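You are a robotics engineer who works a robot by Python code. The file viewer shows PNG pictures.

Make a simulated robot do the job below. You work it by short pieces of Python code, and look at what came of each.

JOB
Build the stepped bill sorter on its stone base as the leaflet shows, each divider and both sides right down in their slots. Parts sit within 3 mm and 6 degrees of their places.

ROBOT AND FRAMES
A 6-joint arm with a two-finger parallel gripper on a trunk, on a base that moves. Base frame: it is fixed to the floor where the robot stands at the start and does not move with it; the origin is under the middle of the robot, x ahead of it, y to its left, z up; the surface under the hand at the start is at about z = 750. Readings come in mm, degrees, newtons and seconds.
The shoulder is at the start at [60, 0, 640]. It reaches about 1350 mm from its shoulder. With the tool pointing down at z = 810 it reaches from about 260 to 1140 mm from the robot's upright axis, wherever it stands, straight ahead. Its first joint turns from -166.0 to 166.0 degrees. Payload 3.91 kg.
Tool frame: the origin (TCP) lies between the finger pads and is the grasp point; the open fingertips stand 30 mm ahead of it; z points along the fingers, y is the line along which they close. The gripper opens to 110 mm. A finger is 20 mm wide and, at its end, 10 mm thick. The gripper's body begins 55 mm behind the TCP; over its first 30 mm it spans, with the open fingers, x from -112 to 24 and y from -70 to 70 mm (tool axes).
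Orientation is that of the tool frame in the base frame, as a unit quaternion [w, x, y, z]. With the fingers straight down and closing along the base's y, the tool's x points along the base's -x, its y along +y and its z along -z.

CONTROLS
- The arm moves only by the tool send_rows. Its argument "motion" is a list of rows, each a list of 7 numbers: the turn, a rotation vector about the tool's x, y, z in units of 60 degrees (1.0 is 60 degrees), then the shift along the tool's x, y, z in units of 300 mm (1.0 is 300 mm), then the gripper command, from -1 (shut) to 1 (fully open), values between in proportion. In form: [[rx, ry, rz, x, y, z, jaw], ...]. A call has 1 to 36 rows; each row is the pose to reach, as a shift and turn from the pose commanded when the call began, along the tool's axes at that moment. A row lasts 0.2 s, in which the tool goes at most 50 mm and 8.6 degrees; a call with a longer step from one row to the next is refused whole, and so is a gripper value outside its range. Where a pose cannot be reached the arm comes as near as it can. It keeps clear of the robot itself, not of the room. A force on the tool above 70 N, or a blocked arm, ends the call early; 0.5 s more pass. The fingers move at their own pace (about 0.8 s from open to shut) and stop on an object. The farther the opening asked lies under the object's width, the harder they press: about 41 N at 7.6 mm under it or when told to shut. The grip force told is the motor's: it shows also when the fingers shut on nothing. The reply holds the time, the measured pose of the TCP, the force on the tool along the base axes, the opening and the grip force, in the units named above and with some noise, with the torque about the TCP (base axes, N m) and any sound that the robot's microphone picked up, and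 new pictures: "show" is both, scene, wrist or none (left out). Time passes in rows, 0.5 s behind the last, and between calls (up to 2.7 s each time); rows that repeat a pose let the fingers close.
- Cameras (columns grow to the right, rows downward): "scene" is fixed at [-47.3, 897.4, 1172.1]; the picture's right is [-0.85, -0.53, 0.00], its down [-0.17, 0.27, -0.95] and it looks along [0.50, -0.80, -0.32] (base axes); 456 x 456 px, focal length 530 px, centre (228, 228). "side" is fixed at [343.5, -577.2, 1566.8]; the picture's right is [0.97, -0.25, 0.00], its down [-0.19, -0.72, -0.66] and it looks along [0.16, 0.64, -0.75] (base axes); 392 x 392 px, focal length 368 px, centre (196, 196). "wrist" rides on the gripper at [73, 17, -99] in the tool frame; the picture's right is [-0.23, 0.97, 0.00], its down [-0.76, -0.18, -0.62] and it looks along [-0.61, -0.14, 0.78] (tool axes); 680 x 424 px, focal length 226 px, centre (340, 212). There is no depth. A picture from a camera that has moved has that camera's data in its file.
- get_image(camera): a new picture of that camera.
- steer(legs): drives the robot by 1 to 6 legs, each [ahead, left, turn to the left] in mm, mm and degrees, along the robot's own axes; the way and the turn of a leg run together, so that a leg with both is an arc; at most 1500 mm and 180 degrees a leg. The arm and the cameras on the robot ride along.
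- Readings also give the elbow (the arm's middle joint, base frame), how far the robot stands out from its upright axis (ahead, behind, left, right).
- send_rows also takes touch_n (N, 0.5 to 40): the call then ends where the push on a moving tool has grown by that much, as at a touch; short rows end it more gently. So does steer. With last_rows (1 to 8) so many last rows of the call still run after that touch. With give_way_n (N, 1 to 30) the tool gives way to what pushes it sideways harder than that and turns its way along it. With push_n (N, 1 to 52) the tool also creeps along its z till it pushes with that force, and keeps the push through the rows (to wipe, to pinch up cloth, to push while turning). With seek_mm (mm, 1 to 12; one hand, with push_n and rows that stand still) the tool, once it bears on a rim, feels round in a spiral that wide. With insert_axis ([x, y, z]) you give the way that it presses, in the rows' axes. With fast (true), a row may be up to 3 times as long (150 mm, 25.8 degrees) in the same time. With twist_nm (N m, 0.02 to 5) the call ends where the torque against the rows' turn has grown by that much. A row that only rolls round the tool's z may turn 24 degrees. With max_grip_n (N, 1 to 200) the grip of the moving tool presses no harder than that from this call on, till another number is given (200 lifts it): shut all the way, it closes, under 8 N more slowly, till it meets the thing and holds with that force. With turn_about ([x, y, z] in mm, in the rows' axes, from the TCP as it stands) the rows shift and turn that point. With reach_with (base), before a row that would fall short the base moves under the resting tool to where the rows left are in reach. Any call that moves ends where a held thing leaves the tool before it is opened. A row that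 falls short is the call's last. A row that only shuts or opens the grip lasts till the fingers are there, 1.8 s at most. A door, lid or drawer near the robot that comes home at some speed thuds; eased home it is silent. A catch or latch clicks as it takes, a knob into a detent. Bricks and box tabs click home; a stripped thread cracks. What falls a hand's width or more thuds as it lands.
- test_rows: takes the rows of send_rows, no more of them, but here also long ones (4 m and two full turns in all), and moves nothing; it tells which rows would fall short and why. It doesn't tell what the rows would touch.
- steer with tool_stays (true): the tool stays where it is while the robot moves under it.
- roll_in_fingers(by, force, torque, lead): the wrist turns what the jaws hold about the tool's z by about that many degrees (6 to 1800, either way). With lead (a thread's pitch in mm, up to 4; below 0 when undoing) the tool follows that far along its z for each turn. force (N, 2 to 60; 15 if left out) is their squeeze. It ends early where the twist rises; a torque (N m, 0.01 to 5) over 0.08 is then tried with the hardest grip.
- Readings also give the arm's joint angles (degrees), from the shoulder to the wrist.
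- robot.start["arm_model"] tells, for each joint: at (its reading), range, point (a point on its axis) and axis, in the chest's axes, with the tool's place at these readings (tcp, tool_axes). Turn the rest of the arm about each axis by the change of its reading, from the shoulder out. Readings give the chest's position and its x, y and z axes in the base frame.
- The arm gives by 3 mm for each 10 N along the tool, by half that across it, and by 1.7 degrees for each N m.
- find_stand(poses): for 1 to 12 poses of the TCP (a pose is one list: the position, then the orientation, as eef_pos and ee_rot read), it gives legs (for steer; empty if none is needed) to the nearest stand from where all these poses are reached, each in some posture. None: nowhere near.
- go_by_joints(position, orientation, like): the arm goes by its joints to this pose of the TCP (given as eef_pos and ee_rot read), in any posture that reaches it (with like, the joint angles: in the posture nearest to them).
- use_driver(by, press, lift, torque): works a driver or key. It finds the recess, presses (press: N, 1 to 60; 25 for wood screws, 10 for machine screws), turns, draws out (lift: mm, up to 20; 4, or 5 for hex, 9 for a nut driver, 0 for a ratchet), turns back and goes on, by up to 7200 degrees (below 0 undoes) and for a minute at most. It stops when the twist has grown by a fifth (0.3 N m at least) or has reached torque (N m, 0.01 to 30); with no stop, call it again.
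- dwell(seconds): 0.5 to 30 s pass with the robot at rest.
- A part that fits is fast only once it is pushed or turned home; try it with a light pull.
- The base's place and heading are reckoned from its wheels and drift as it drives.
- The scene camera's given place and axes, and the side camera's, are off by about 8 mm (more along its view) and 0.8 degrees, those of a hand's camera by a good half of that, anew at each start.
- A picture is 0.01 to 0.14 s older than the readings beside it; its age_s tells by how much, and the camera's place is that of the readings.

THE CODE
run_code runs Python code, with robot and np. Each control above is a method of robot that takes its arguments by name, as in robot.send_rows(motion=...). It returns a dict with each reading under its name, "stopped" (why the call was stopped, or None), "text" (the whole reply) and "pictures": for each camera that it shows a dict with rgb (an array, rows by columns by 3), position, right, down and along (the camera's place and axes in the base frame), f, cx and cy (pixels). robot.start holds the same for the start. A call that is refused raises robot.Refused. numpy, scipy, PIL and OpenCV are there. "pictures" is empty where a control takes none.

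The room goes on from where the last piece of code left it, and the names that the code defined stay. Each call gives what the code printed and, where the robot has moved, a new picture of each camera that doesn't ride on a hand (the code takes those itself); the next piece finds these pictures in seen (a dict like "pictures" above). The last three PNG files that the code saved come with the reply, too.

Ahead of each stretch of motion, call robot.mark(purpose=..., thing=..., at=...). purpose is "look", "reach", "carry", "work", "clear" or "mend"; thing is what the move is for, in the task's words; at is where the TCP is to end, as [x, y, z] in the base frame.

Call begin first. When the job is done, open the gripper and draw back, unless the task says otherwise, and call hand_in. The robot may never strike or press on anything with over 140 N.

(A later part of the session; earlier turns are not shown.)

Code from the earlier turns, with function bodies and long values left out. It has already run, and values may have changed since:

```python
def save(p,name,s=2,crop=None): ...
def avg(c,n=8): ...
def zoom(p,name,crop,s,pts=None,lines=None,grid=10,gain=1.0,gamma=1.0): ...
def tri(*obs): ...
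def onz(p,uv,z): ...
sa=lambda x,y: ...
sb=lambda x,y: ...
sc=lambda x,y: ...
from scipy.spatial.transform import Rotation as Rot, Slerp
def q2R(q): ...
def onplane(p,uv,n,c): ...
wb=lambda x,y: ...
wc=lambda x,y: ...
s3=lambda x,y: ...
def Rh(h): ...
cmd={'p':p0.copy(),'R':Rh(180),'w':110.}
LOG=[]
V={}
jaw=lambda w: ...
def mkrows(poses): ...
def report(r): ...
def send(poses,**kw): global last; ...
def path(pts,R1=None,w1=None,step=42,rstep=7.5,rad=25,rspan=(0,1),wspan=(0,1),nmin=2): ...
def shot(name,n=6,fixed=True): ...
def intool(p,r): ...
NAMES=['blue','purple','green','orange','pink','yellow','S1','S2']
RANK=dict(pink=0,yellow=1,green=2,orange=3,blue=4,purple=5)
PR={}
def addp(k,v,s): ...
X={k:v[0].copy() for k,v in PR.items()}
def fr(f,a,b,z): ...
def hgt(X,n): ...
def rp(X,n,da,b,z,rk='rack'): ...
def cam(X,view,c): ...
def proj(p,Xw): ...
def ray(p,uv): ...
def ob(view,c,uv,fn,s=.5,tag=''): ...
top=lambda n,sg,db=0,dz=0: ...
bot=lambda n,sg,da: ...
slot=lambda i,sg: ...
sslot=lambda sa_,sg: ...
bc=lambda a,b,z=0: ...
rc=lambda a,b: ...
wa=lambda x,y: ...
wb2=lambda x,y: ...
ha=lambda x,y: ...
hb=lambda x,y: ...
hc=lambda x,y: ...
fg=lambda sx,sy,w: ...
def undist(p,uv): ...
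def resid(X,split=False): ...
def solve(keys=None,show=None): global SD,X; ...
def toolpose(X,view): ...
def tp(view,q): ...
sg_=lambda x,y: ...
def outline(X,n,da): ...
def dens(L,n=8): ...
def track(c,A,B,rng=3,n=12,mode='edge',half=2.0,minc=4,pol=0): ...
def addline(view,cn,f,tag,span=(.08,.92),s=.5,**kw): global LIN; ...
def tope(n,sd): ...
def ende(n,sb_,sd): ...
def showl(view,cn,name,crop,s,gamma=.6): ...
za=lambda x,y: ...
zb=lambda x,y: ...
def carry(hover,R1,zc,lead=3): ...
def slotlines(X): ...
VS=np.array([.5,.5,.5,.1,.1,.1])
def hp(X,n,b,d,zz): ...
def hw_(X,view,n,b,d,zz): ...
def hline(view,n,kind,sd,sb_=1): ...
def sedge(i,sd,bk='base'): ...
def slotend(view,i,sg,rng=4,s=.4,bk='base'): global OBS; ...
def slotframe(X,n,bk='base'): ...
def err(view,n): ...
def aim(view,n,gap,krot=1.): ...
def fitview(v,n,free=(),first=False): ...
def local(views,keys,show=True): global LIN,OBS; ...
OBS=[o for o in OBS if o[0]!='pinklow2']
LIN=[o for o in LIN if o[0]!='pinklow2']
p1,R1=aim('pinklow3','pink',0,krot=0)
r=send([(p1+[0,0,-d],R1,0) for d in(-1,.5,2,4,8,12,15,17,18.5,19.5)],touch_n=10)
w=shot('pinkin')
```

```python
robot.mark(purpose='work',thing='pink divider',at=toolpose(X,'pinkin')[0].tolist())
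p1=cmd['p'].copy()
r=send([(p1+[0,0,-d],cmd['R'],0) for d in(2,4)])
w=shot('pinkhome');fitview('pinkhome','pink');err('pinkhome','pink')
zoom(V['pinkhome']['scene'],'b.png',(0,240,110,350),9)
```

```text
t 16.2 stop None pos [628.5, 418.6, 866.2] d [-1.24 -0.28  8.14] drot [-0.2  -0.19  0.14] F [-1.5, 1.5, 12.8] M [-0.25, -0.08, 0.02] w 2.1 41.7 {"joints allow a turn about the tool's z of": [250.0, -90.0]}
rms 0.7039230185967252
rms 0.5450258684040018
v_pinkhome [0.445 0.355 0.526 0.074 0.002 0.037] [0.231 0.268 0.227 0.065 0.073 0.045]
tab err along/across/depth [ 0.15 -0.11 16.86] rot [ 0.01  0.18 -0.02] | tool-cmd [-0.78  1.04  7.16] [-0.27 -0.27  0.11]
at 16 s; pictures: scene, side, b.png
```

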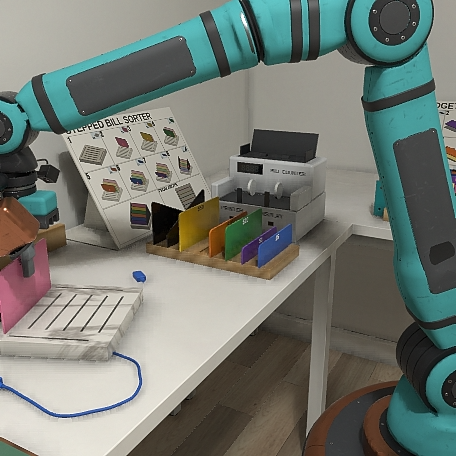

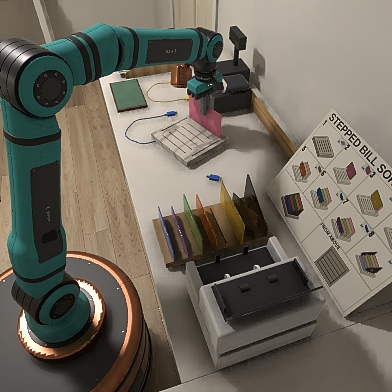

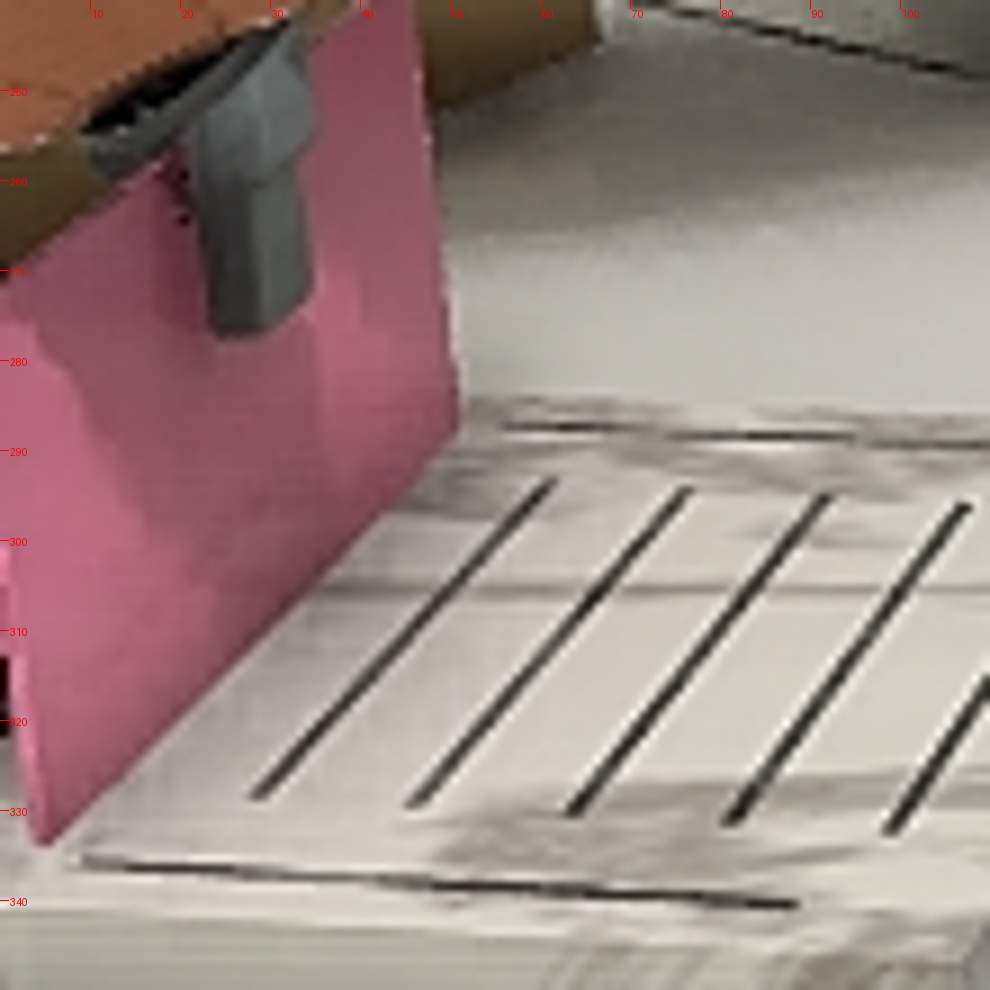

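```python
solve(show=['wrist_t','wrist_r','base','rack','pitch','sl','g_pink','tab'])
GD=dict(pink=35,yellow=35,green=35,orange=35,blue=32,purple=25,S1=30,S2=30)
def midh(n):return hgt(X,n) if n in RANK else X['sh'].mean()
def gpos(n):return rp(X,n,0,0,midh(n)+30-GD[n])
THING={n:n+' divider' for n in RANK};THING.update(S1='left side',S2='right side')
offR=np.array([-1.1,1.9,.5])
def release(n,view,wopen,zup):
    p=cmd['p'].copy();z0=toolpose(X,view)[0][2]-1.5;R=cmd['R']
    robot.mark(purpose='clear',thing=THING[n],at=[p[0],p[1],zup])
    q=np.array([p[0],p[1],z0]);ps=[(q,R,0),(q,R,wopen)]
    sv=dict(cmd);cmd.update(p=q,w=wopen);ps+=path([[p[0],p[1],zup]],R,wopen,step=30);cmd.update(sv)
    return send(ps)
def reach(n,zc,head=None):
    g=gpos(n);robot.mark(purpose='reach',thing=THING[n],at=g.tolist());t=g-offR;p=cmd['p']
    d=t-p;d[2]=0;d/=np.linalg.norm(d)
    pts=[[p[0]+d[0]*25,p[1]+d[1]*25,zc],[t[0],t[1],zc],t]
    ps=path(pts[:2]+[t+[0,0,GD[n]+8]],Rh(270+X['rack'][3]),24,rad=[10,35],rspan=(.08,.8),wspan=(.1,.6))
    ps+=[(t+[0,0,(GD[n]+8)*k],ps[-1][1],24) for k in(.7,.35,.1,0)]
    return send(ps)
def fitrack(v,n,left):
    addp('v_'+v,np.zeros(6),VS);X['v_'+v]=np.zeros(6);k=NAMES.index(n)
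    for it in range(3):
        rng=[5,2.5,1.5][it];c=cam(X,v,'wrist')
        for m in left:
            j=NAMES.index(m);sd=1 if j>=k else -1
            if abs(j-k)>4:continue
            addline(v,'wrist',tope(m,sd),'t'+m,(.05,.6) if j==k else ((.1,.45) if j>k else (.2,.6)),rng=rng,n=8) if not(m=='S2' and 'S1' in left) else None
            if j<k-1:addline(v,'wrist',ende(m,1,1),'f'+m,(.1,.7),rng=rng,n=5,half=1)
            if j>=k and not(m=='S2' and 'S1' in left):addline(v,'wrist',ende(m,-1,-1),'e'+m,(.1,.85),rng=rng,n=6,half=1)
            if m=='S2' and j>k+1:addline(v,'wrist',ende(m,1,-1),'f'+m,(.1,.45),rng=rng,n=5,half=1)
        local([v],['v_'+v],it==2)
    p,R=toolpose(X,v);o=R.T@(rp(X,n,0,0,0)-p);a=Rot.from_matrix(R.T@Rh(270+X['rack'][3])).as_rotvec(degrees=True)
    e=R.T@(gpos(n)-p);print('grasp point in tool',e,'shoulder',o,'rot',a,'tool-cmd',p-V[v]['cmd']['p'])
    return e,a,o
release('pink','pinkhome',20,912)
reach('yellow',935)
w=shot('yelat');e,a,o=fitrack('yelat','yellow',['blue','purple','green','orange','yellow','S1','S2']);showl('yelat','wrist','a.png',(80,0,680,290),2.5)
```

```text
rms 0.5092090343137164
wrist_t [-1.178 -0.2    7.007] [0.334 0.454 0.677]
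wrist_r [-0.127  0.078 -0.114] [0.081 0.084 0.077]
base [568.147 390.313 775.401  26.002] [0.4   0.444 0.743 0.098]
rack [532.233   1.482 773.452   2.947] [0.438 0.448 0.748 0.093]
pitch [26.936] [0.06]
sl [60.256] [0.153]
g_pink [-0.22  -0.151 88.911 -0.042 -0.263  0.078] [0.347 0.167 0.717 0.191 0.191 0.13 ]
tab [59.48 17.43] [0.698 0.785]
t 18.1 stop None pos [629.1, 419.9, 914.1] d [-0.64  1.02  2.1 ] drot [0.08 0.04 0.14] F [-0.5, -0.3, -1.2] M [0.01, 0.02, -0.02] w 20.2 0.1 {"joints allow a turn about the tool's z of": [250.0, -90.0]}
t 22.5 stop None pos [586.3, 1.7, 848.6] d [-0.98 -0.57 -0.38] drot [-0.16 -0.    0.22] F [-0.3, 0.3, -0.4] M [0.01, 0.03, 0.01] w 23.1 0.1 {"joints allow a turn about the tool's z of": [260.0, -80.0]}
rms 2.063407193002649
rms 0.46343149299322994
rms 0.6812527236354152
v_yelat [-0.501  0.767 -0.77  -0.023  0.045 -0.051] [0.131 0.16  0.108 0.07  0.052 0.042]
grasp point in tool [-2.07 -0.11  0.08] shoulder [-2.27  0.1  76.11] rot [ 0.02 -0.15  0.24] tool-cmd [-1.09 -0.18  0.58]
at 22 s; pictures: scene, side, a.png
```

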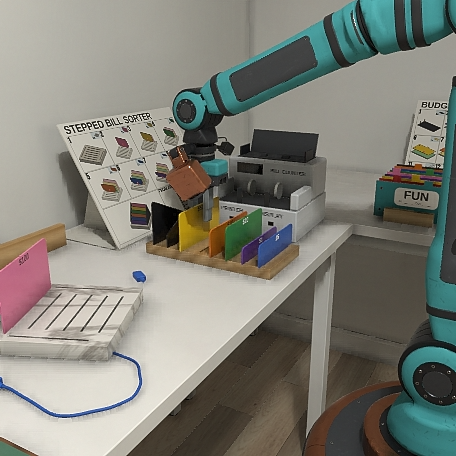

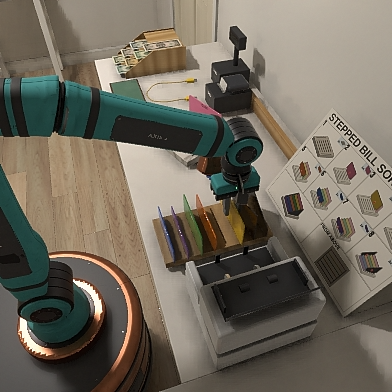

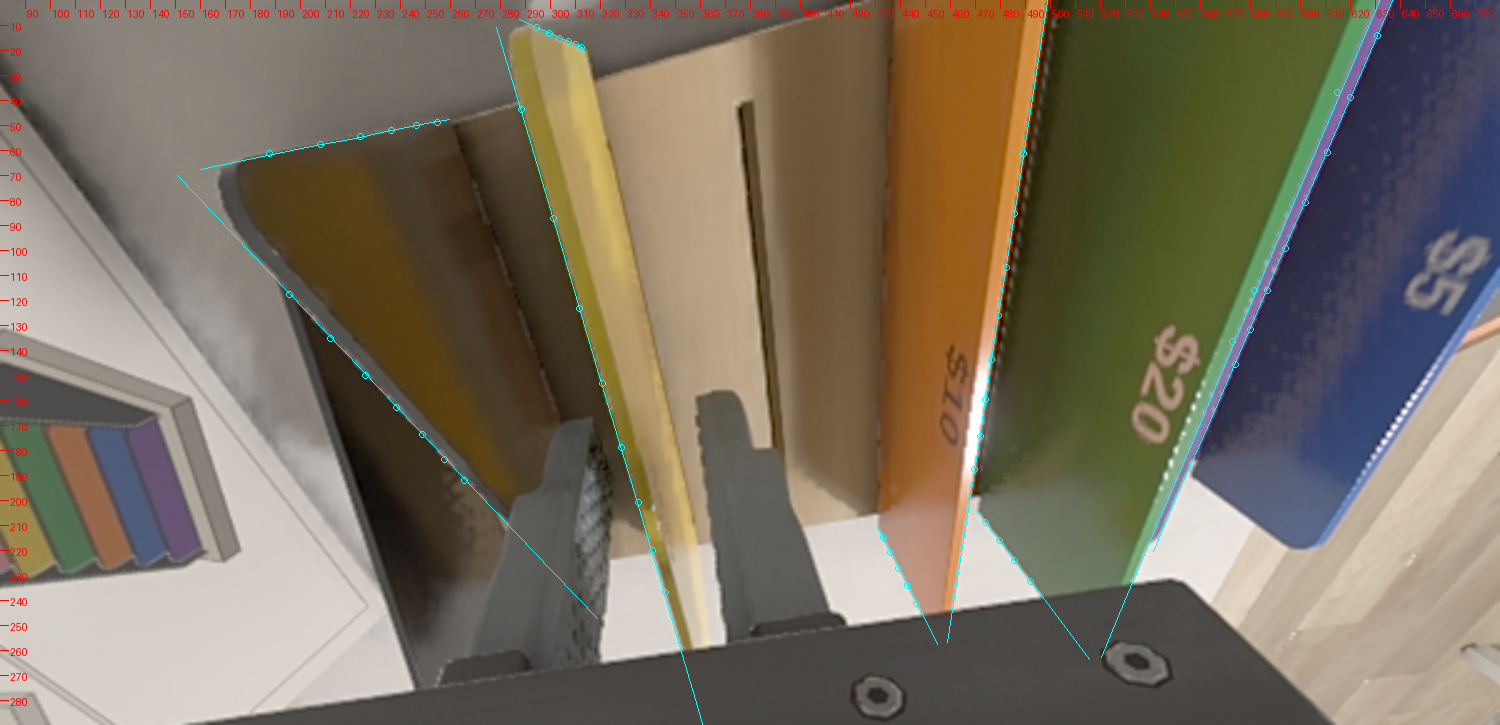

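```python
def grip(n,e,a,o):
    p1=cmd['p']+cmd['R']@np.array([e[0],e[1],0]);R1=cmd['R']@Rot.from_rotvec([0,0,a[2]*.7],degrees=True).as_matrix()
    r=send([(p1,R1,16),(p1,R1,0)])
    addp('g_'+n,[o[0]-e[0],X['g_pink'][1],o[2],X['g_pink'][3],a[1],X['g_pink'][5]],np.array([1,.1,.5,.1,.25,.1]));X['g_'+n]=PR['g_'+n][0].copy()
    assert 1<r['grip_width']<4
offB=np.array([-.8,1.0,.9]);rotB=Rot.from_rotvec([.1,.15,-.05],degrees=True).as_matrix()
def bring(n,ztab,gap=5):
    o,Rs=slotframe(X,n);Rt=Rs@Rot.from_rotvec(X['g_'+n][3:],degrees=True).as_matrix().T
    robot.mark(purpose='carry',thing=THING[n],at=(o-Rt@hp(X,n,0,0,0)).tolist())
    t=o+[0,0,gap]-Rt@hp(X,n,0,0,-X['tab'][1])-offB
    ps=carry(t+[0,0,5],rotB@Rt,ztab+X['g_'+n][2]+X['tab'][1]);ps.append((t,ps[-1][1],0))
    return send(ps)
def check(v,n,free=False,pic=True):
    shot(v);fitview(v,n,['g_'+n] if free else []);e=err(v,n)
    if pic:showl(v,'wrist','a.png',(200,0,560,230),3.8,.9)
    return e
grip('yellow',e,a,o)
bring('yellow',880)
check('yellow1','yellow',True)
```

```text
t 23.1 stop None pos [587.6, 3.4, 850.0] d [ 0.32 -0.94  1.02] drot [-0.09  0.24 -0.03] F [-0.8, -0.1, -0.1] M [0.01, 0.07, 0.06] w 2.2 41.0 {"joints allow a turn about the tool's z of": [260.0, -80.0]}
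t 28.2 stop None pos [604.9, 407.3, 872.9] d [-0.31  0.52 -0.14] drot [ 0.    0.36 -0.04] F [0.1, 0.0, -0.9] M [-0.02, 0.01, 0.0] w 2.3 41.1 {"joints allow a turn about the tool's z of": [250.0, -90.0]}
rms 0.4825989288736057
rms 0.2986694869586
v_yellow1 [-0.233  0.102 -0.695 -0.039 -0.014  0.055] [0.264 0.287 0.249 0.071 0.077 0.05 ]
g_yellow [-1.026 -0.202 75.888 -0.055 -0.032  0.043] [0.148 0.083 0.423 0.099 0.196 0.084]
tab err along/across/depth [-0.58  0.25 -5.48] rot [-0.33 -0.07  0.1 ] | tool-cmd [-0.43  0.78  1.16] [-0.07  0.22 -0.09]
at 28 s; pictures: scene, side, a.png
```

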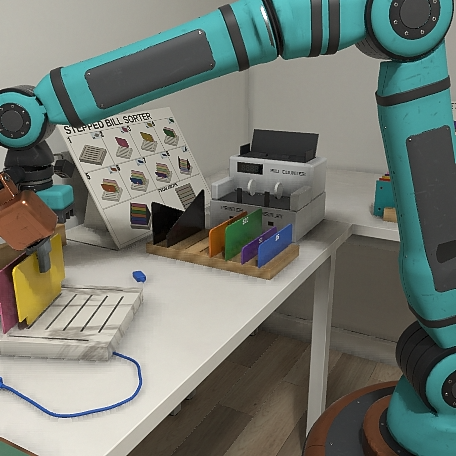

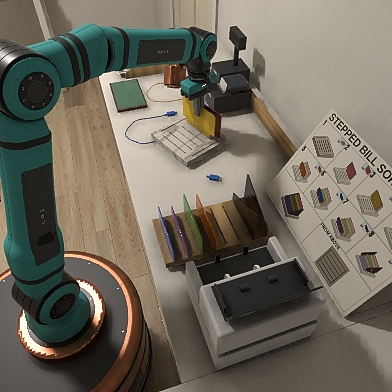

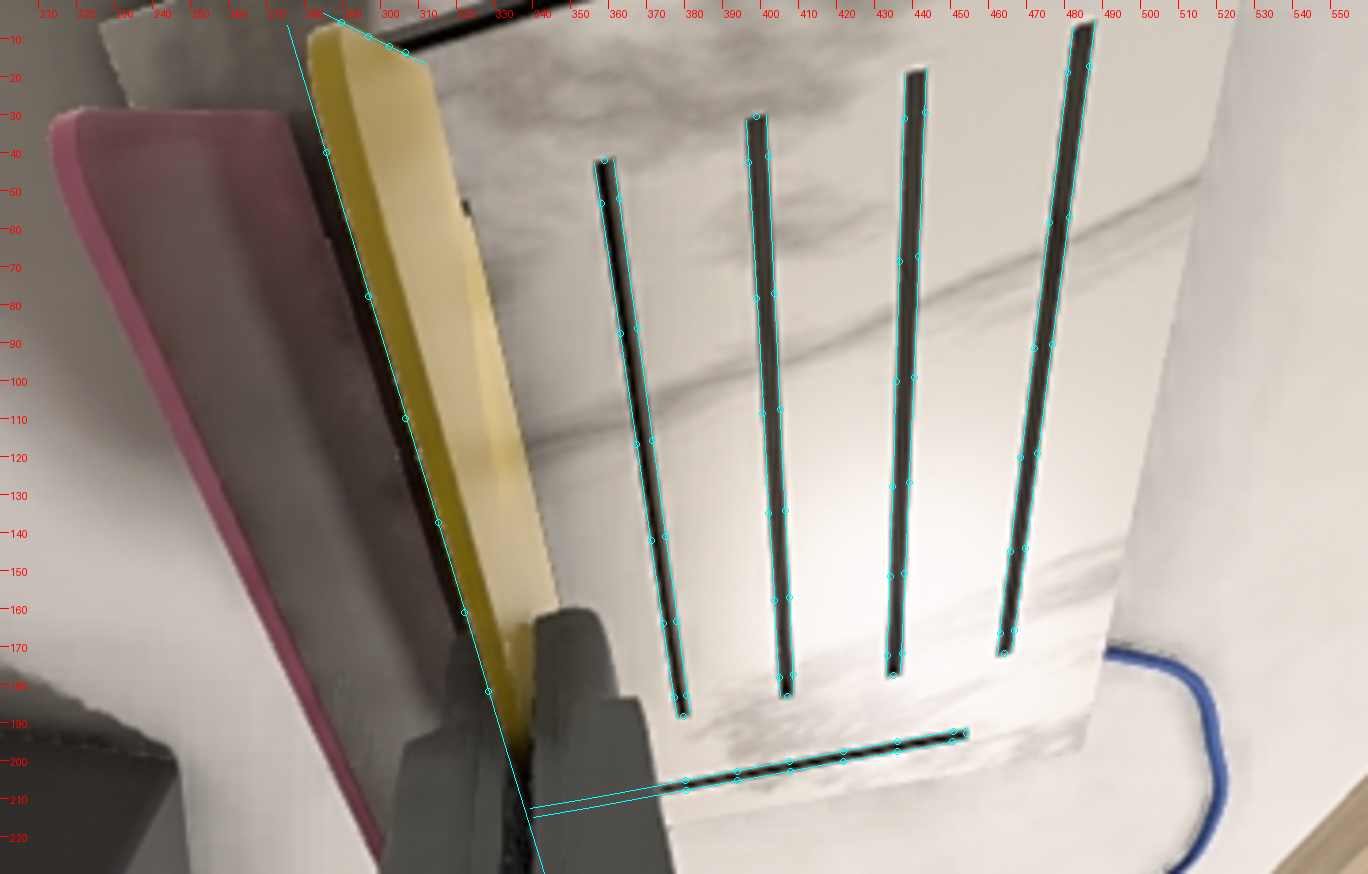

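```python
def insert(n,view,k=.8):
    p1,R1=aim(view,n,0,krot=np.array([.7,.7,.7]));p1[:2]=cmd['p'][:2]+k*(p1[:2]-cmd['p'][:2]);gap=cmd['p'][2]-p1[2]
    z0=last['eef_pos'][2]
    ds=([-2.5] if gap>3.5 else [])+[-1,.5,2,4,8,12,15,17.5,19.5]
    r=send([(p1+[0,0,-d],R1,0) for d in ds],touch_n=9)
    if r['stopped'] or z0-r['eef_pos'][2]<gap+12:
        print(r['text']);return False
    robot.mark(purpose='work',thing=THING[n],at=r['eef_pos'])
    r=send([(p1+[0,0,-d],R1,0) for d in(21.5,23.5)])
    return True
ok=insert('yellow','yellow1',.9)
check('yellow2','yellow',True);zoom(V['yellow2']['scene'],'b.png',(0,240,130,350),8)
```

```text
t 30.4 stop None pos [604.0, 407.6, 852.1] d [-1.31  1.27  4.04] drot [-0.01  0.03 -0.11] F [0.6, -0.6, 7.6] M [-0.21, -0.06, 0.03] w 2.3 40.9 {"joints allow a turn about the tool's z of": [250.0, -90.0]}
t 30.9 stop None pos [603.6, 407.4, 852.0] d [-1.71  1.07  7.94] drot [ 0.16 -0.35 -0.11] F [1.3, 1.1, 16.3] M [-0.03, -0.13, 0.02] w 2.3 41.6 {"joints allow a turn about the tool's z of": [250.0, -90.0]}
rms 0.39480925568179714
rms 0.29891471585639007
v_yellow2 [-0.045  0.529  0.063  0.002  0.001 -0.073] [0.236 0.259 0.228 0.069 0.078 0.047]
g_yellow [-1.009 -0.163 76.075 -0.051 -0.052  0.051] [0.15  0.083 0.423 0.098 0.175 0.083]
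tab err along/across/depth [ 0.37 -0.33 16.41] rot [0.54 0.01 0.13] | tool-cmd [-0.89  0.16  8.43] [ 0.16 -0.37 -0.18]
at 31 s; pictures: scene, side, a.png, b.png
```

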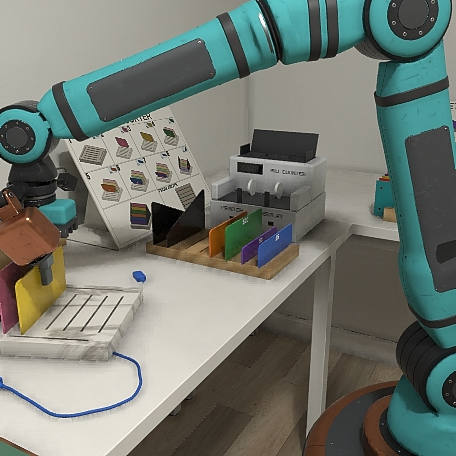

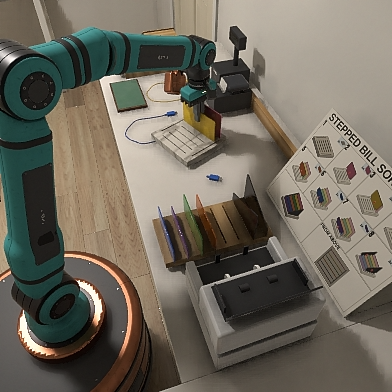

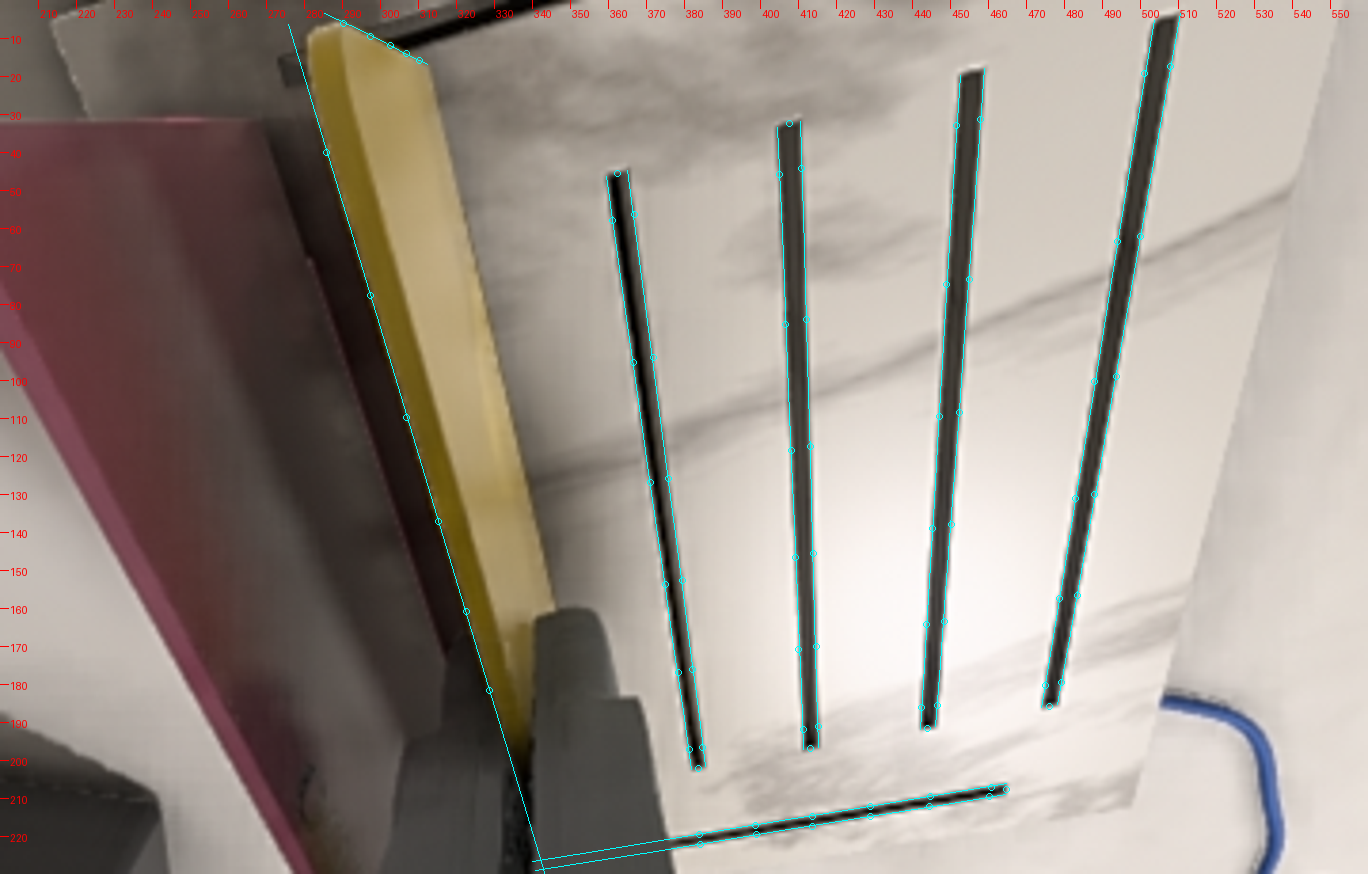

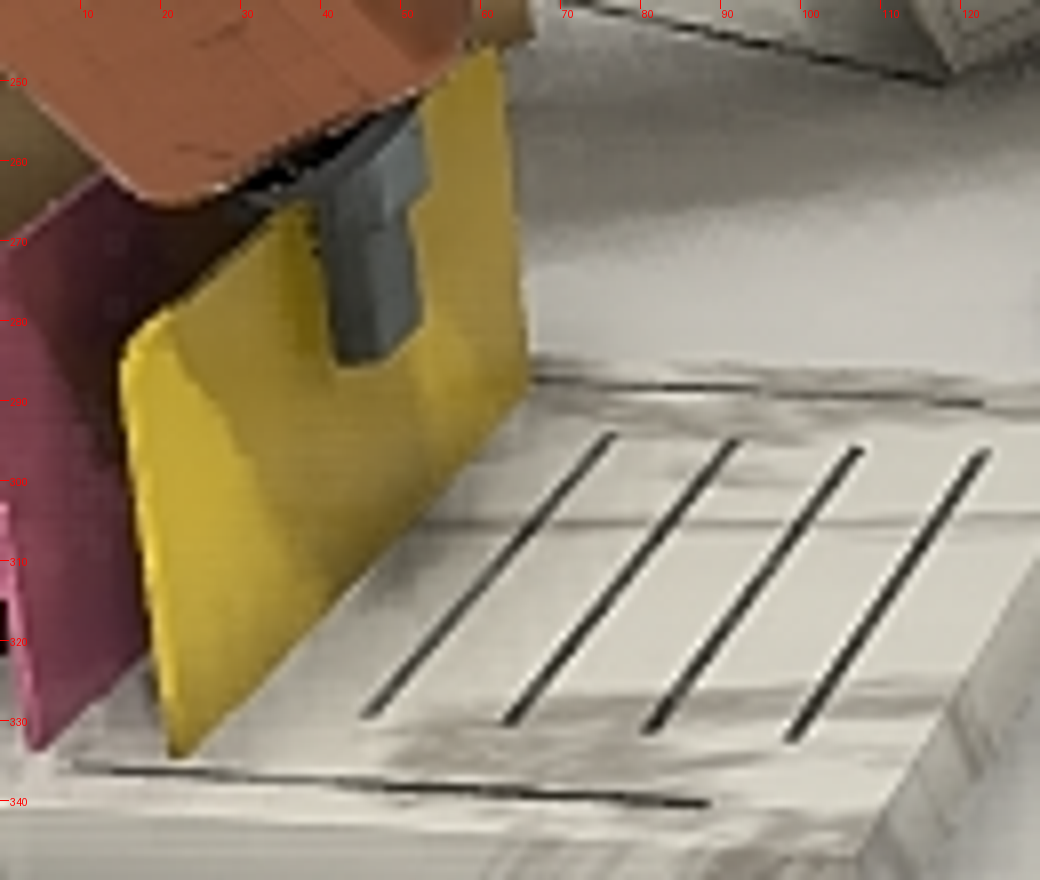

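```python
offR=np.array([-1.0,.3,.6]);rotB=Rot.from_rotvec([.07,.05,0],degrees=True).as_matrix();offB=np.array([-.6,1.1,1.1])
release('yellow','yellow2',13,905)
reach('green',928)
w=shot('greenat');e,a,o=fitrack('greenat','green',['blue','purple','green','orange','S1','S2']);showl('greenat','wrist','a.png',(0,0,680,290),2.2)
```

```text
t 32.7 stop None pos [603.8, 406.6, 905.5] d [-1.51  0.27  0.5 ] drot [-0.3   0.21 -0.11] F [-0.1, 0.5, 0.3] M [-0.01, 0.02, -0.01] w 13.0 0.1 {"joints allow a turn about the tool's z of": [250.0, -90.0]}
t 36.6 stop None pos [480.4, -1.9, 837.8] d [ 0.84 -0.19  0.92] drot [-0.08  0.08  0.29] F [-0.1, -0.3, -1.6] M [-0.03, -0.01, -0.01] w 23.3 0.1 {"joints allow a turn about the tool's z of": [260.0, -80.0]}
rms 3.908720888254154
rms 2.0143113081334003
rms 0.5031685811255572
v_greenat [ 0.713  0.461 -1.215  0.014  0.093 -0.109] [0.116 0.193 0.11  0.081 0.046 0.044]
grasp point in tool [-0.02  1.14  0.08] shoulder [-0.19  0.84 64.1 ] rot [ 0.25 -0.15  0.09] tool-cmd [0.14 0.34 0.67]
at 37 s; pictures: scene, side, a.png
```

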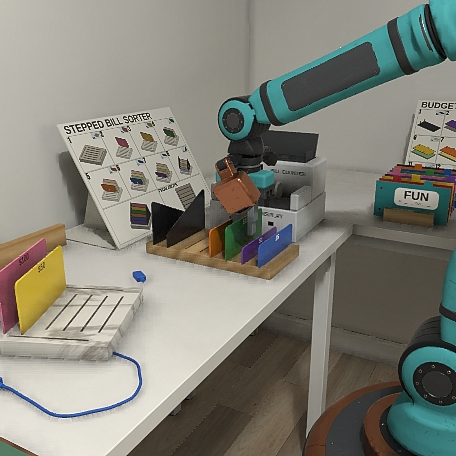

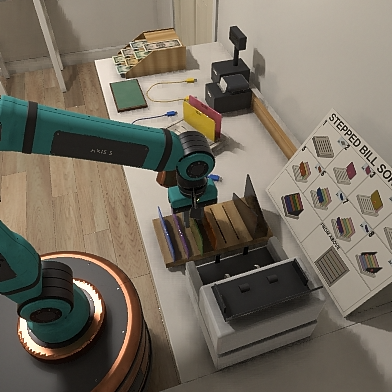

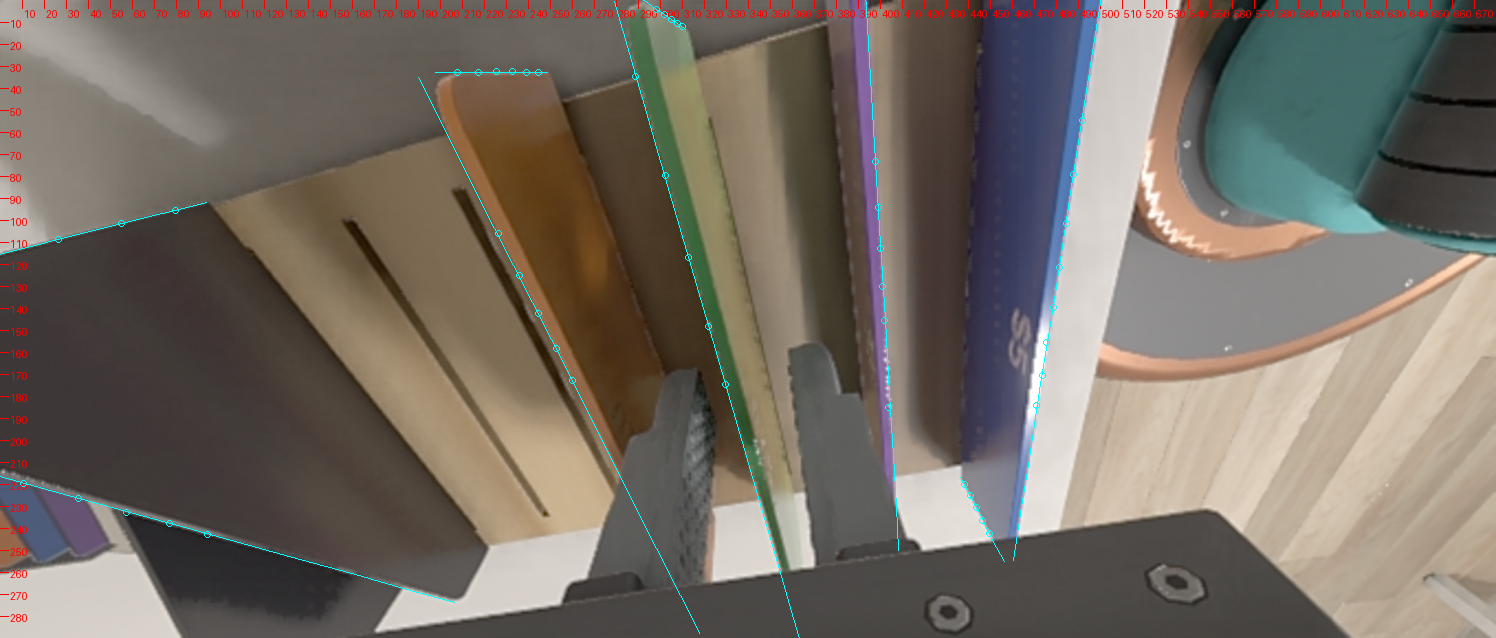

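```python
grip('green',e,a,o)
bring('green',868)
check('green1','green',True)
```

```text
t 38.1 stop None pos [477.9, -1.2, 838.2] d [-0.52  0.55  1.32] drot [ 0.07  0.25 -0.13] F [0.2, -0.3, 0.0] M [0.0, 0.0, 0.02] w 2.1 41.4 {"joints allow a turn about the tool's z of": [260.0, -80.0]}
t 42.7 stop None pos [580.7, 397.7, 862.1] d [-0.09  2.8   1.27] drot [-0.21  0.08  0.07] F [-1.2, -0.4, -1.9] M [0.0, 0.04, -0.01] w 2.1 40.9 {"joints allow a turn about the tool's z of": [250.0, -90.0]}
rms 0.6439396235702259
rms 0.28218002656890945
v_green1 [ 0.513 -0.129  0.133 -0.028 -0.06  -0.058] [0.264 0.277 0.258 0.075 0.081 0.054]
g_green [-0.624 -0.166 64.044 -0.05  -0.084  0.067] [0.146 0.083 0.424 0.099 0.205 0.083]
tab err along/across/depth [-0.57 -0.73 -5.26] rot [-0.11  0.23 -0.06] | tool-cmd [-0.    1.88  1.3 ] [-0.27 -0.03  0.05]
at 43 s; pictures: scene, side, a.png
```

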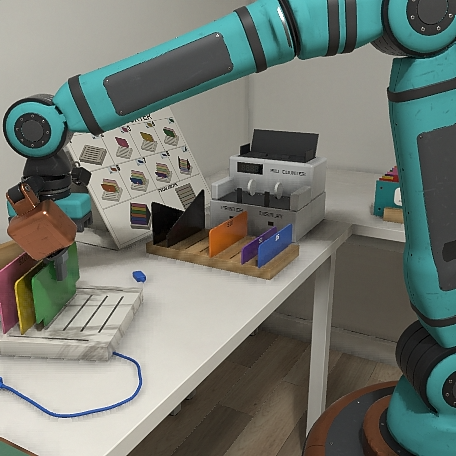

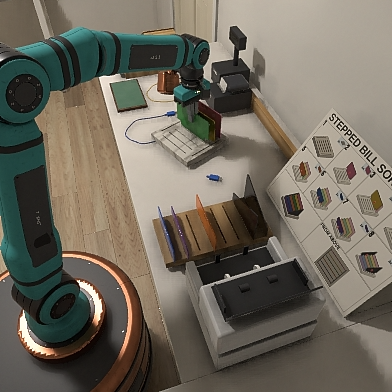

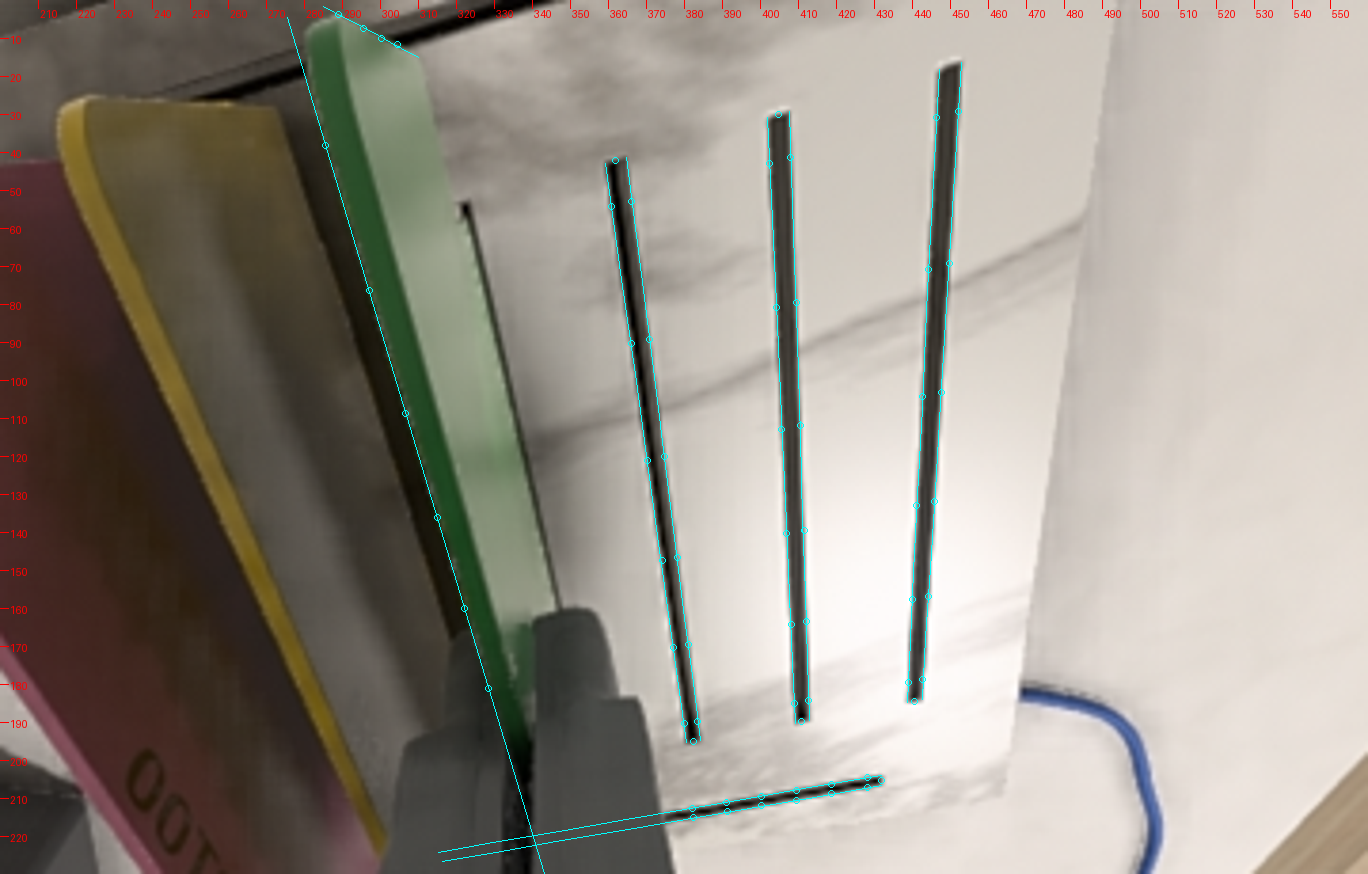

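```python
def insert(n,view,k=.9):
    p1,R1=aim(view,n,0,krot=np.array([.6,.6,.6]));p1[:2]=cmd['p'][:2]+k*(p1[:2]-cmd['p'][:2]);gap=cmd['p'][2]-p1[2]
    z0=last['eef_pos'][2]
    ds=([-2.5] if gap>3.5 else [])+[-1,.5,2,4,8,12,15.5,18]
    r=send([(p1+[0,0,-d],R1,0) for d in ds],touch_n=9)
    if r['stopped'] or z0-r['eef_pos'][2]<gap+12:
        print(r['text']);return False
    robot.mark(purpose='work',thing=THING[n],at=r['eef_pos'])
    r=send([(p1+[0,0,-d],R1,0) for d in(21,23.5)])
    return True
ok=insert('green','green1')
check('green2','green',True);zoom(V['green2']['scene'],'b.png',(0,240,130,350),8)
```

```text
t 44.8 stop None pos [580.5, 395.1, 840.5] d [0.08 1.14 2.93] drot [-0.1  -0.36  0.04] F [4.2, 0.9, 4.6] M [0.17, -0.18, -0.02] w 2.1 41.0 {"joints allow a turn about the tool's z of": [250.0, -90.0]}
t 45.4 stop None pos [580.4, 395.1, 840.5] d [-0.02  1.14  8.43] drot [-0.06 -0.52  0.04] F [1.5, 2.4, 17.6] M [0.08, -0.15, -0.07] w 2.1 41.0 {"joints allow a turn about the tool's z of": [250.0, -90.0]}
rms 0.4113055525430542
rms 0.3451857084037962
v_green2 [-0.173  0.058 -0.069 -0.067  0.013 -0.062] [0.238 0.249 0.238 0.074 0.083 0.05 ]
g_green [-0.603 -0.133 64.199 -0.042 -0.175  0.104] [0.149 0.083 0.425 0.099 0.205 0.084]
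tab err along/across/depth [ 0.92  0.03 16.06] rot [0.46 0.02 0.05] | tool-cmd [-0.24  0.56  8.89] [-0.07 -0.48  0.02]
at 45 s; pictures: scene, side, a.png, b.png
```

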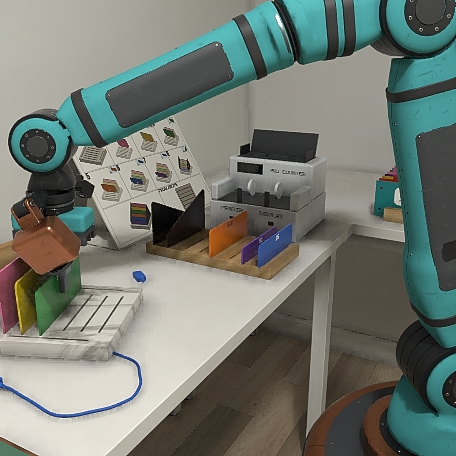

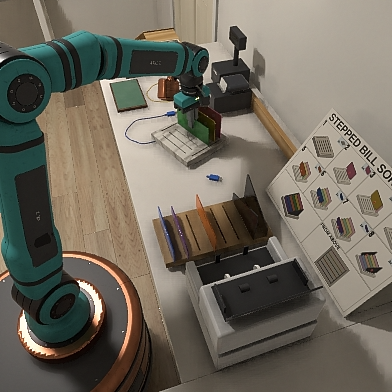

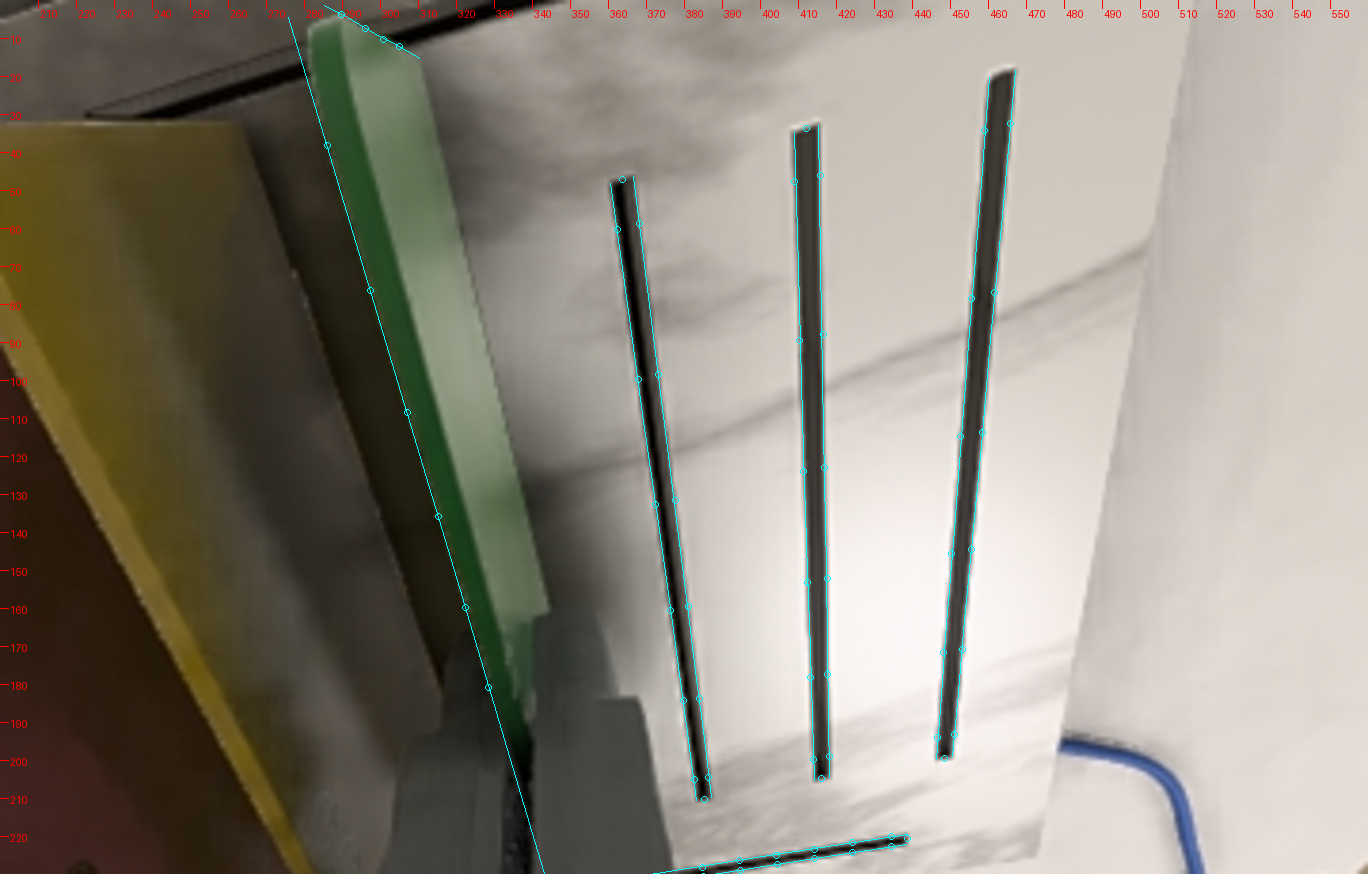

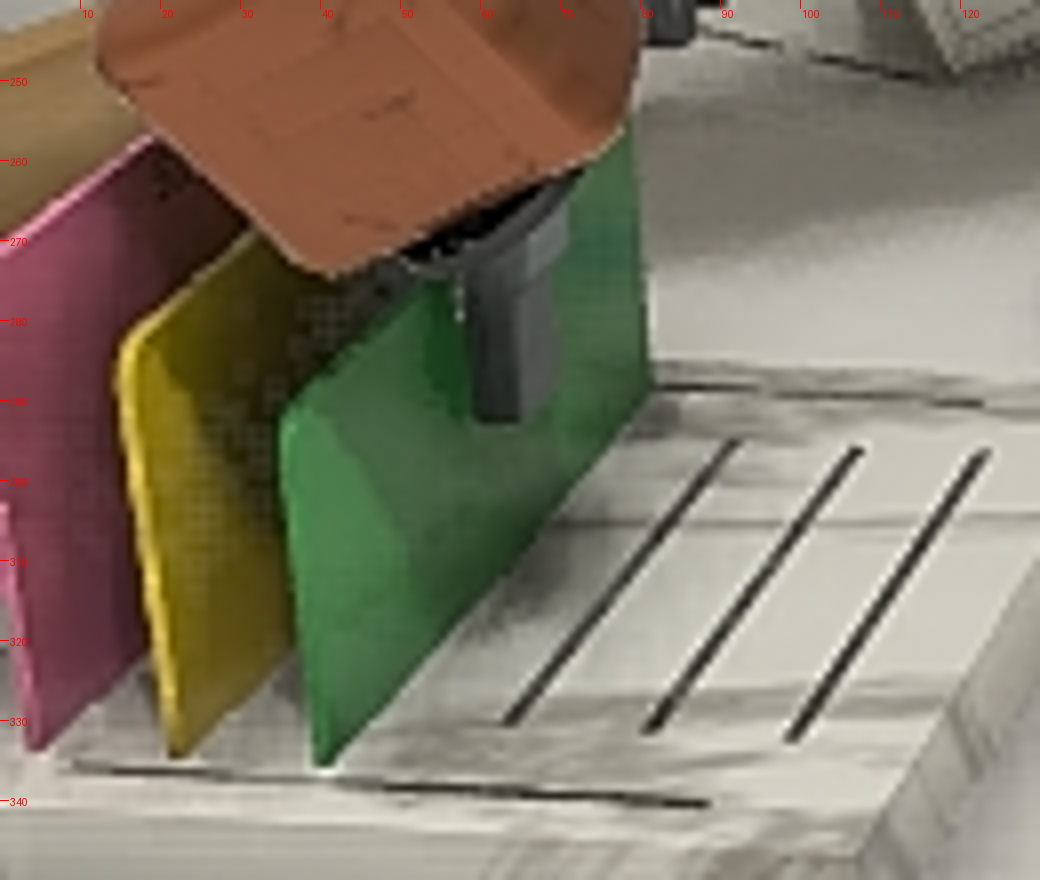

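```python
offR=np.array([-.5,.3,.6]);offB=np.array([-.3,1.2,1.2])
release('green','green2',13,895)
reach('orange',920)
w=shot('orangeat');e,a,o=fitrack('orangeat','orange',['blue','purple','orange','S1','S2']);showl('orangeat','wrist','a.png',(0,0,680,290),2.2)
```

```text
t 47.3 stop None pos [580.2, 394.8, 894.8] d [-0.22  0.84 -0.2 ] drot [-0.11  0.05 -0.05] F [0.0, -0.1, 0.1] M [-0.01, 0.01, -0.01] w 13.1 0.0 {"joints allow a turn about the tool's z of": [250.0, -90.0]}
t 52.1 stop None pos [514.6, -0.9, 826.2] d [-0.19 -1.04  1.33] drot [-0.33  0.15  0.13] F [-0.9, -0.6, 0.2] M [-0.01, -0.03, -0.02] w 22.8 0.0 {"joints allow a turn about the tool's z of": [260.0, -80.0]}
rms 2.705349491169391
rms 1.7197834944686223
rms 1.0358806923461805
v_orangeat [ 0.817  0.93   0.907  0.151  0.536 -0.26 ] [0.13  0.186 0.097 0.08  0.048 0.037]
grasp point in tool [0.01 0.4  1.46] shoulder [-0.14 -0.36 53.47] rot [ 0.71 -0.16 -0.12] tool-cmd [-0.09  0.33  2.06]
at 52 s; pictures: scene, side, a.png
```

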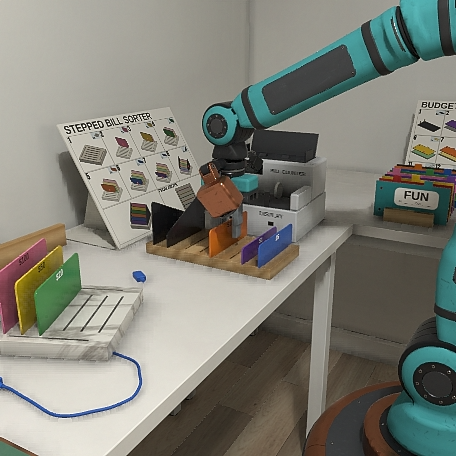

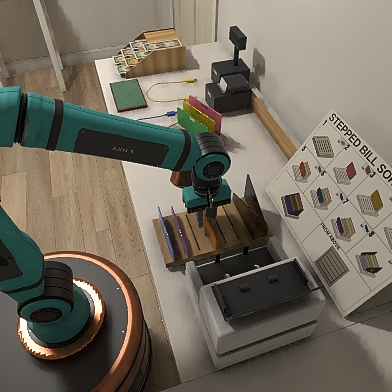

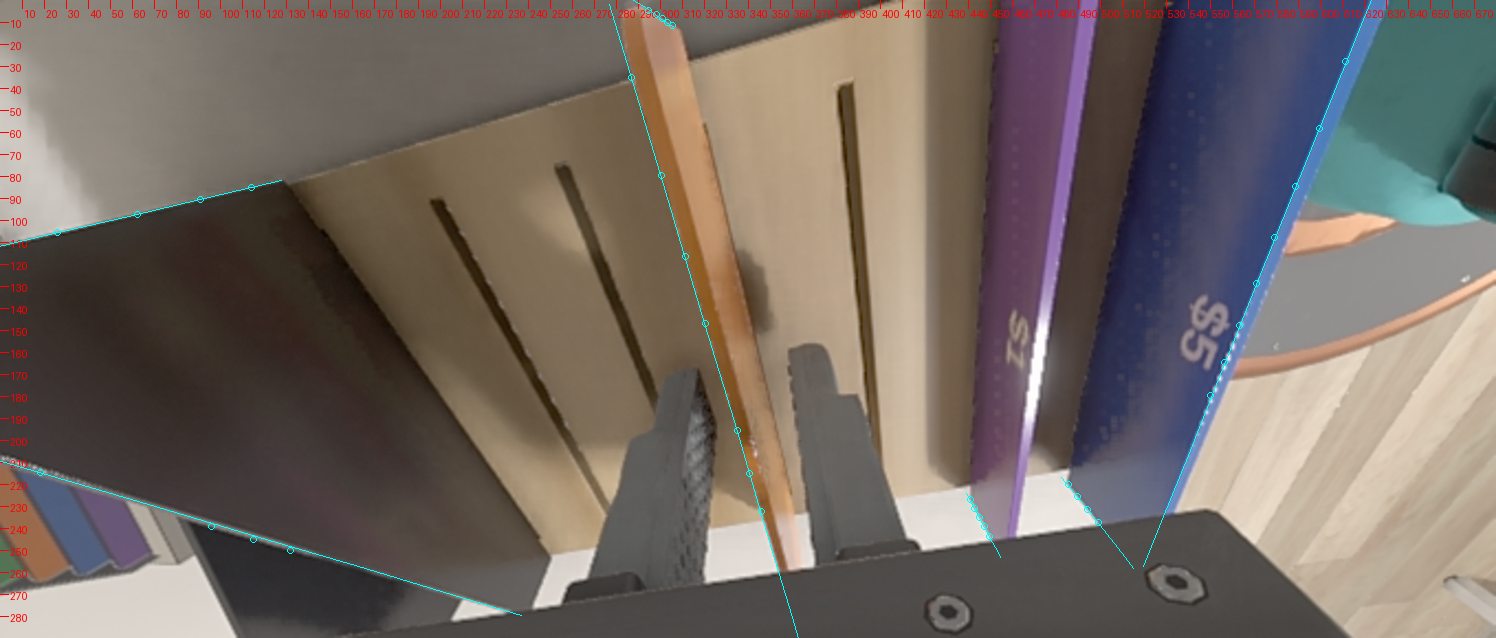

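```python
import io,contextlib
def redge(sg):return lambda X:(rc(-1,sg)(X),rc(1,sg)(X))
def fitrack(v,n,left):
    global LIN
    addp('v_'+v,np.zeros(6),VS);k=NAMES.index(n);res=[]
    for x0 in([0,0,0],[0,0,-1.4],[0,0,1.4],[1.2,0,-.7],[-1.2,0,-.7]):
        X['v_'+v]=np.r_[x0,0,0,0].astype(float)
        for it in range(3):
            rng=[3.5,2.5,1.5][it]
            for m in left:
                j=NAMES.index(m);sd=1 if j>=k else -1
                if abs(j-k)>4 or (m=='S2' and 'S1' in left and n!='S1'):continue
                addline(v,'wrist',tope(m,sd),'t'+m,(.05,.6) if j==k else ((.1,.45) if j==k+1 else (.3,.85) if j>k else (.2,.6)),rng=rng+(1.5 if j==k else 0),n=8)
                if j<k-1:addline(v,'wrist',ende(m,1,1),'f'+m,(.1,.7),rng=rng,n=5,half=1)
                if j>=k:addline(v,'wrist',ende(m,-1,-1),'e'+m,(.1,.85),rng=rng,n=6,half=1)
            with contextlib.redirect_stdout(io.StringIO()):local([v],['v_'+v],False)
        rr=[r_ for l,r_ in zip(LIN,resid(X,True)[len(OBS):]) if l[0]==v];rr=np.concatenate(rr)
        res.append((np.minimum(rr**2,4).sum()-2*len(rr)+((X['v_'+v]/VS)**2).sum(),X['v_'+v].copy(),list(LIN),np.sqrt(np.mean(rr**2)),len(rr)))
    b=min(res,key=lambda t:t[0]);X['v_'+v]=b[1];LIN=b[2];print([round(t[0]) for t in res],b[1],b[3:])
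    p,R=toolpose(X,v);o=R.T@(rp(X,n,0,0,0)-p);a=Rot.from_matrix(R.T@Rh(270+X['rack'][3])).as_rotvec(degrees=True)
    e=R.T@(gpos(n)-p);print('grasp point in tool',e,'shoulder',o,'rot',a,'tool-cmd',p-V[v]['cmd']['p'])
    return e,a,o
e,a,o=fitrack('orangeat','orange',['blue','purple','orange','S1','S2']);showl('orangeat','wrist','a.png',(0,0,680,290),2.2)
```

```text
[-71, -71, 6, -71, 7] [ 0.53  0.71 -0.74  0.06  0.08 -0.11] (np.float64(0.4292878312026989), 43)
grasp point in tool [-0.34  0.67 -0.21] shoulder [-0.59  0.32 51.81] rot [ 0.26 -0.28  0.04] tool-cmd [ 0.18 -0.01  0.39]
at 52 s; pictures: a.png
```

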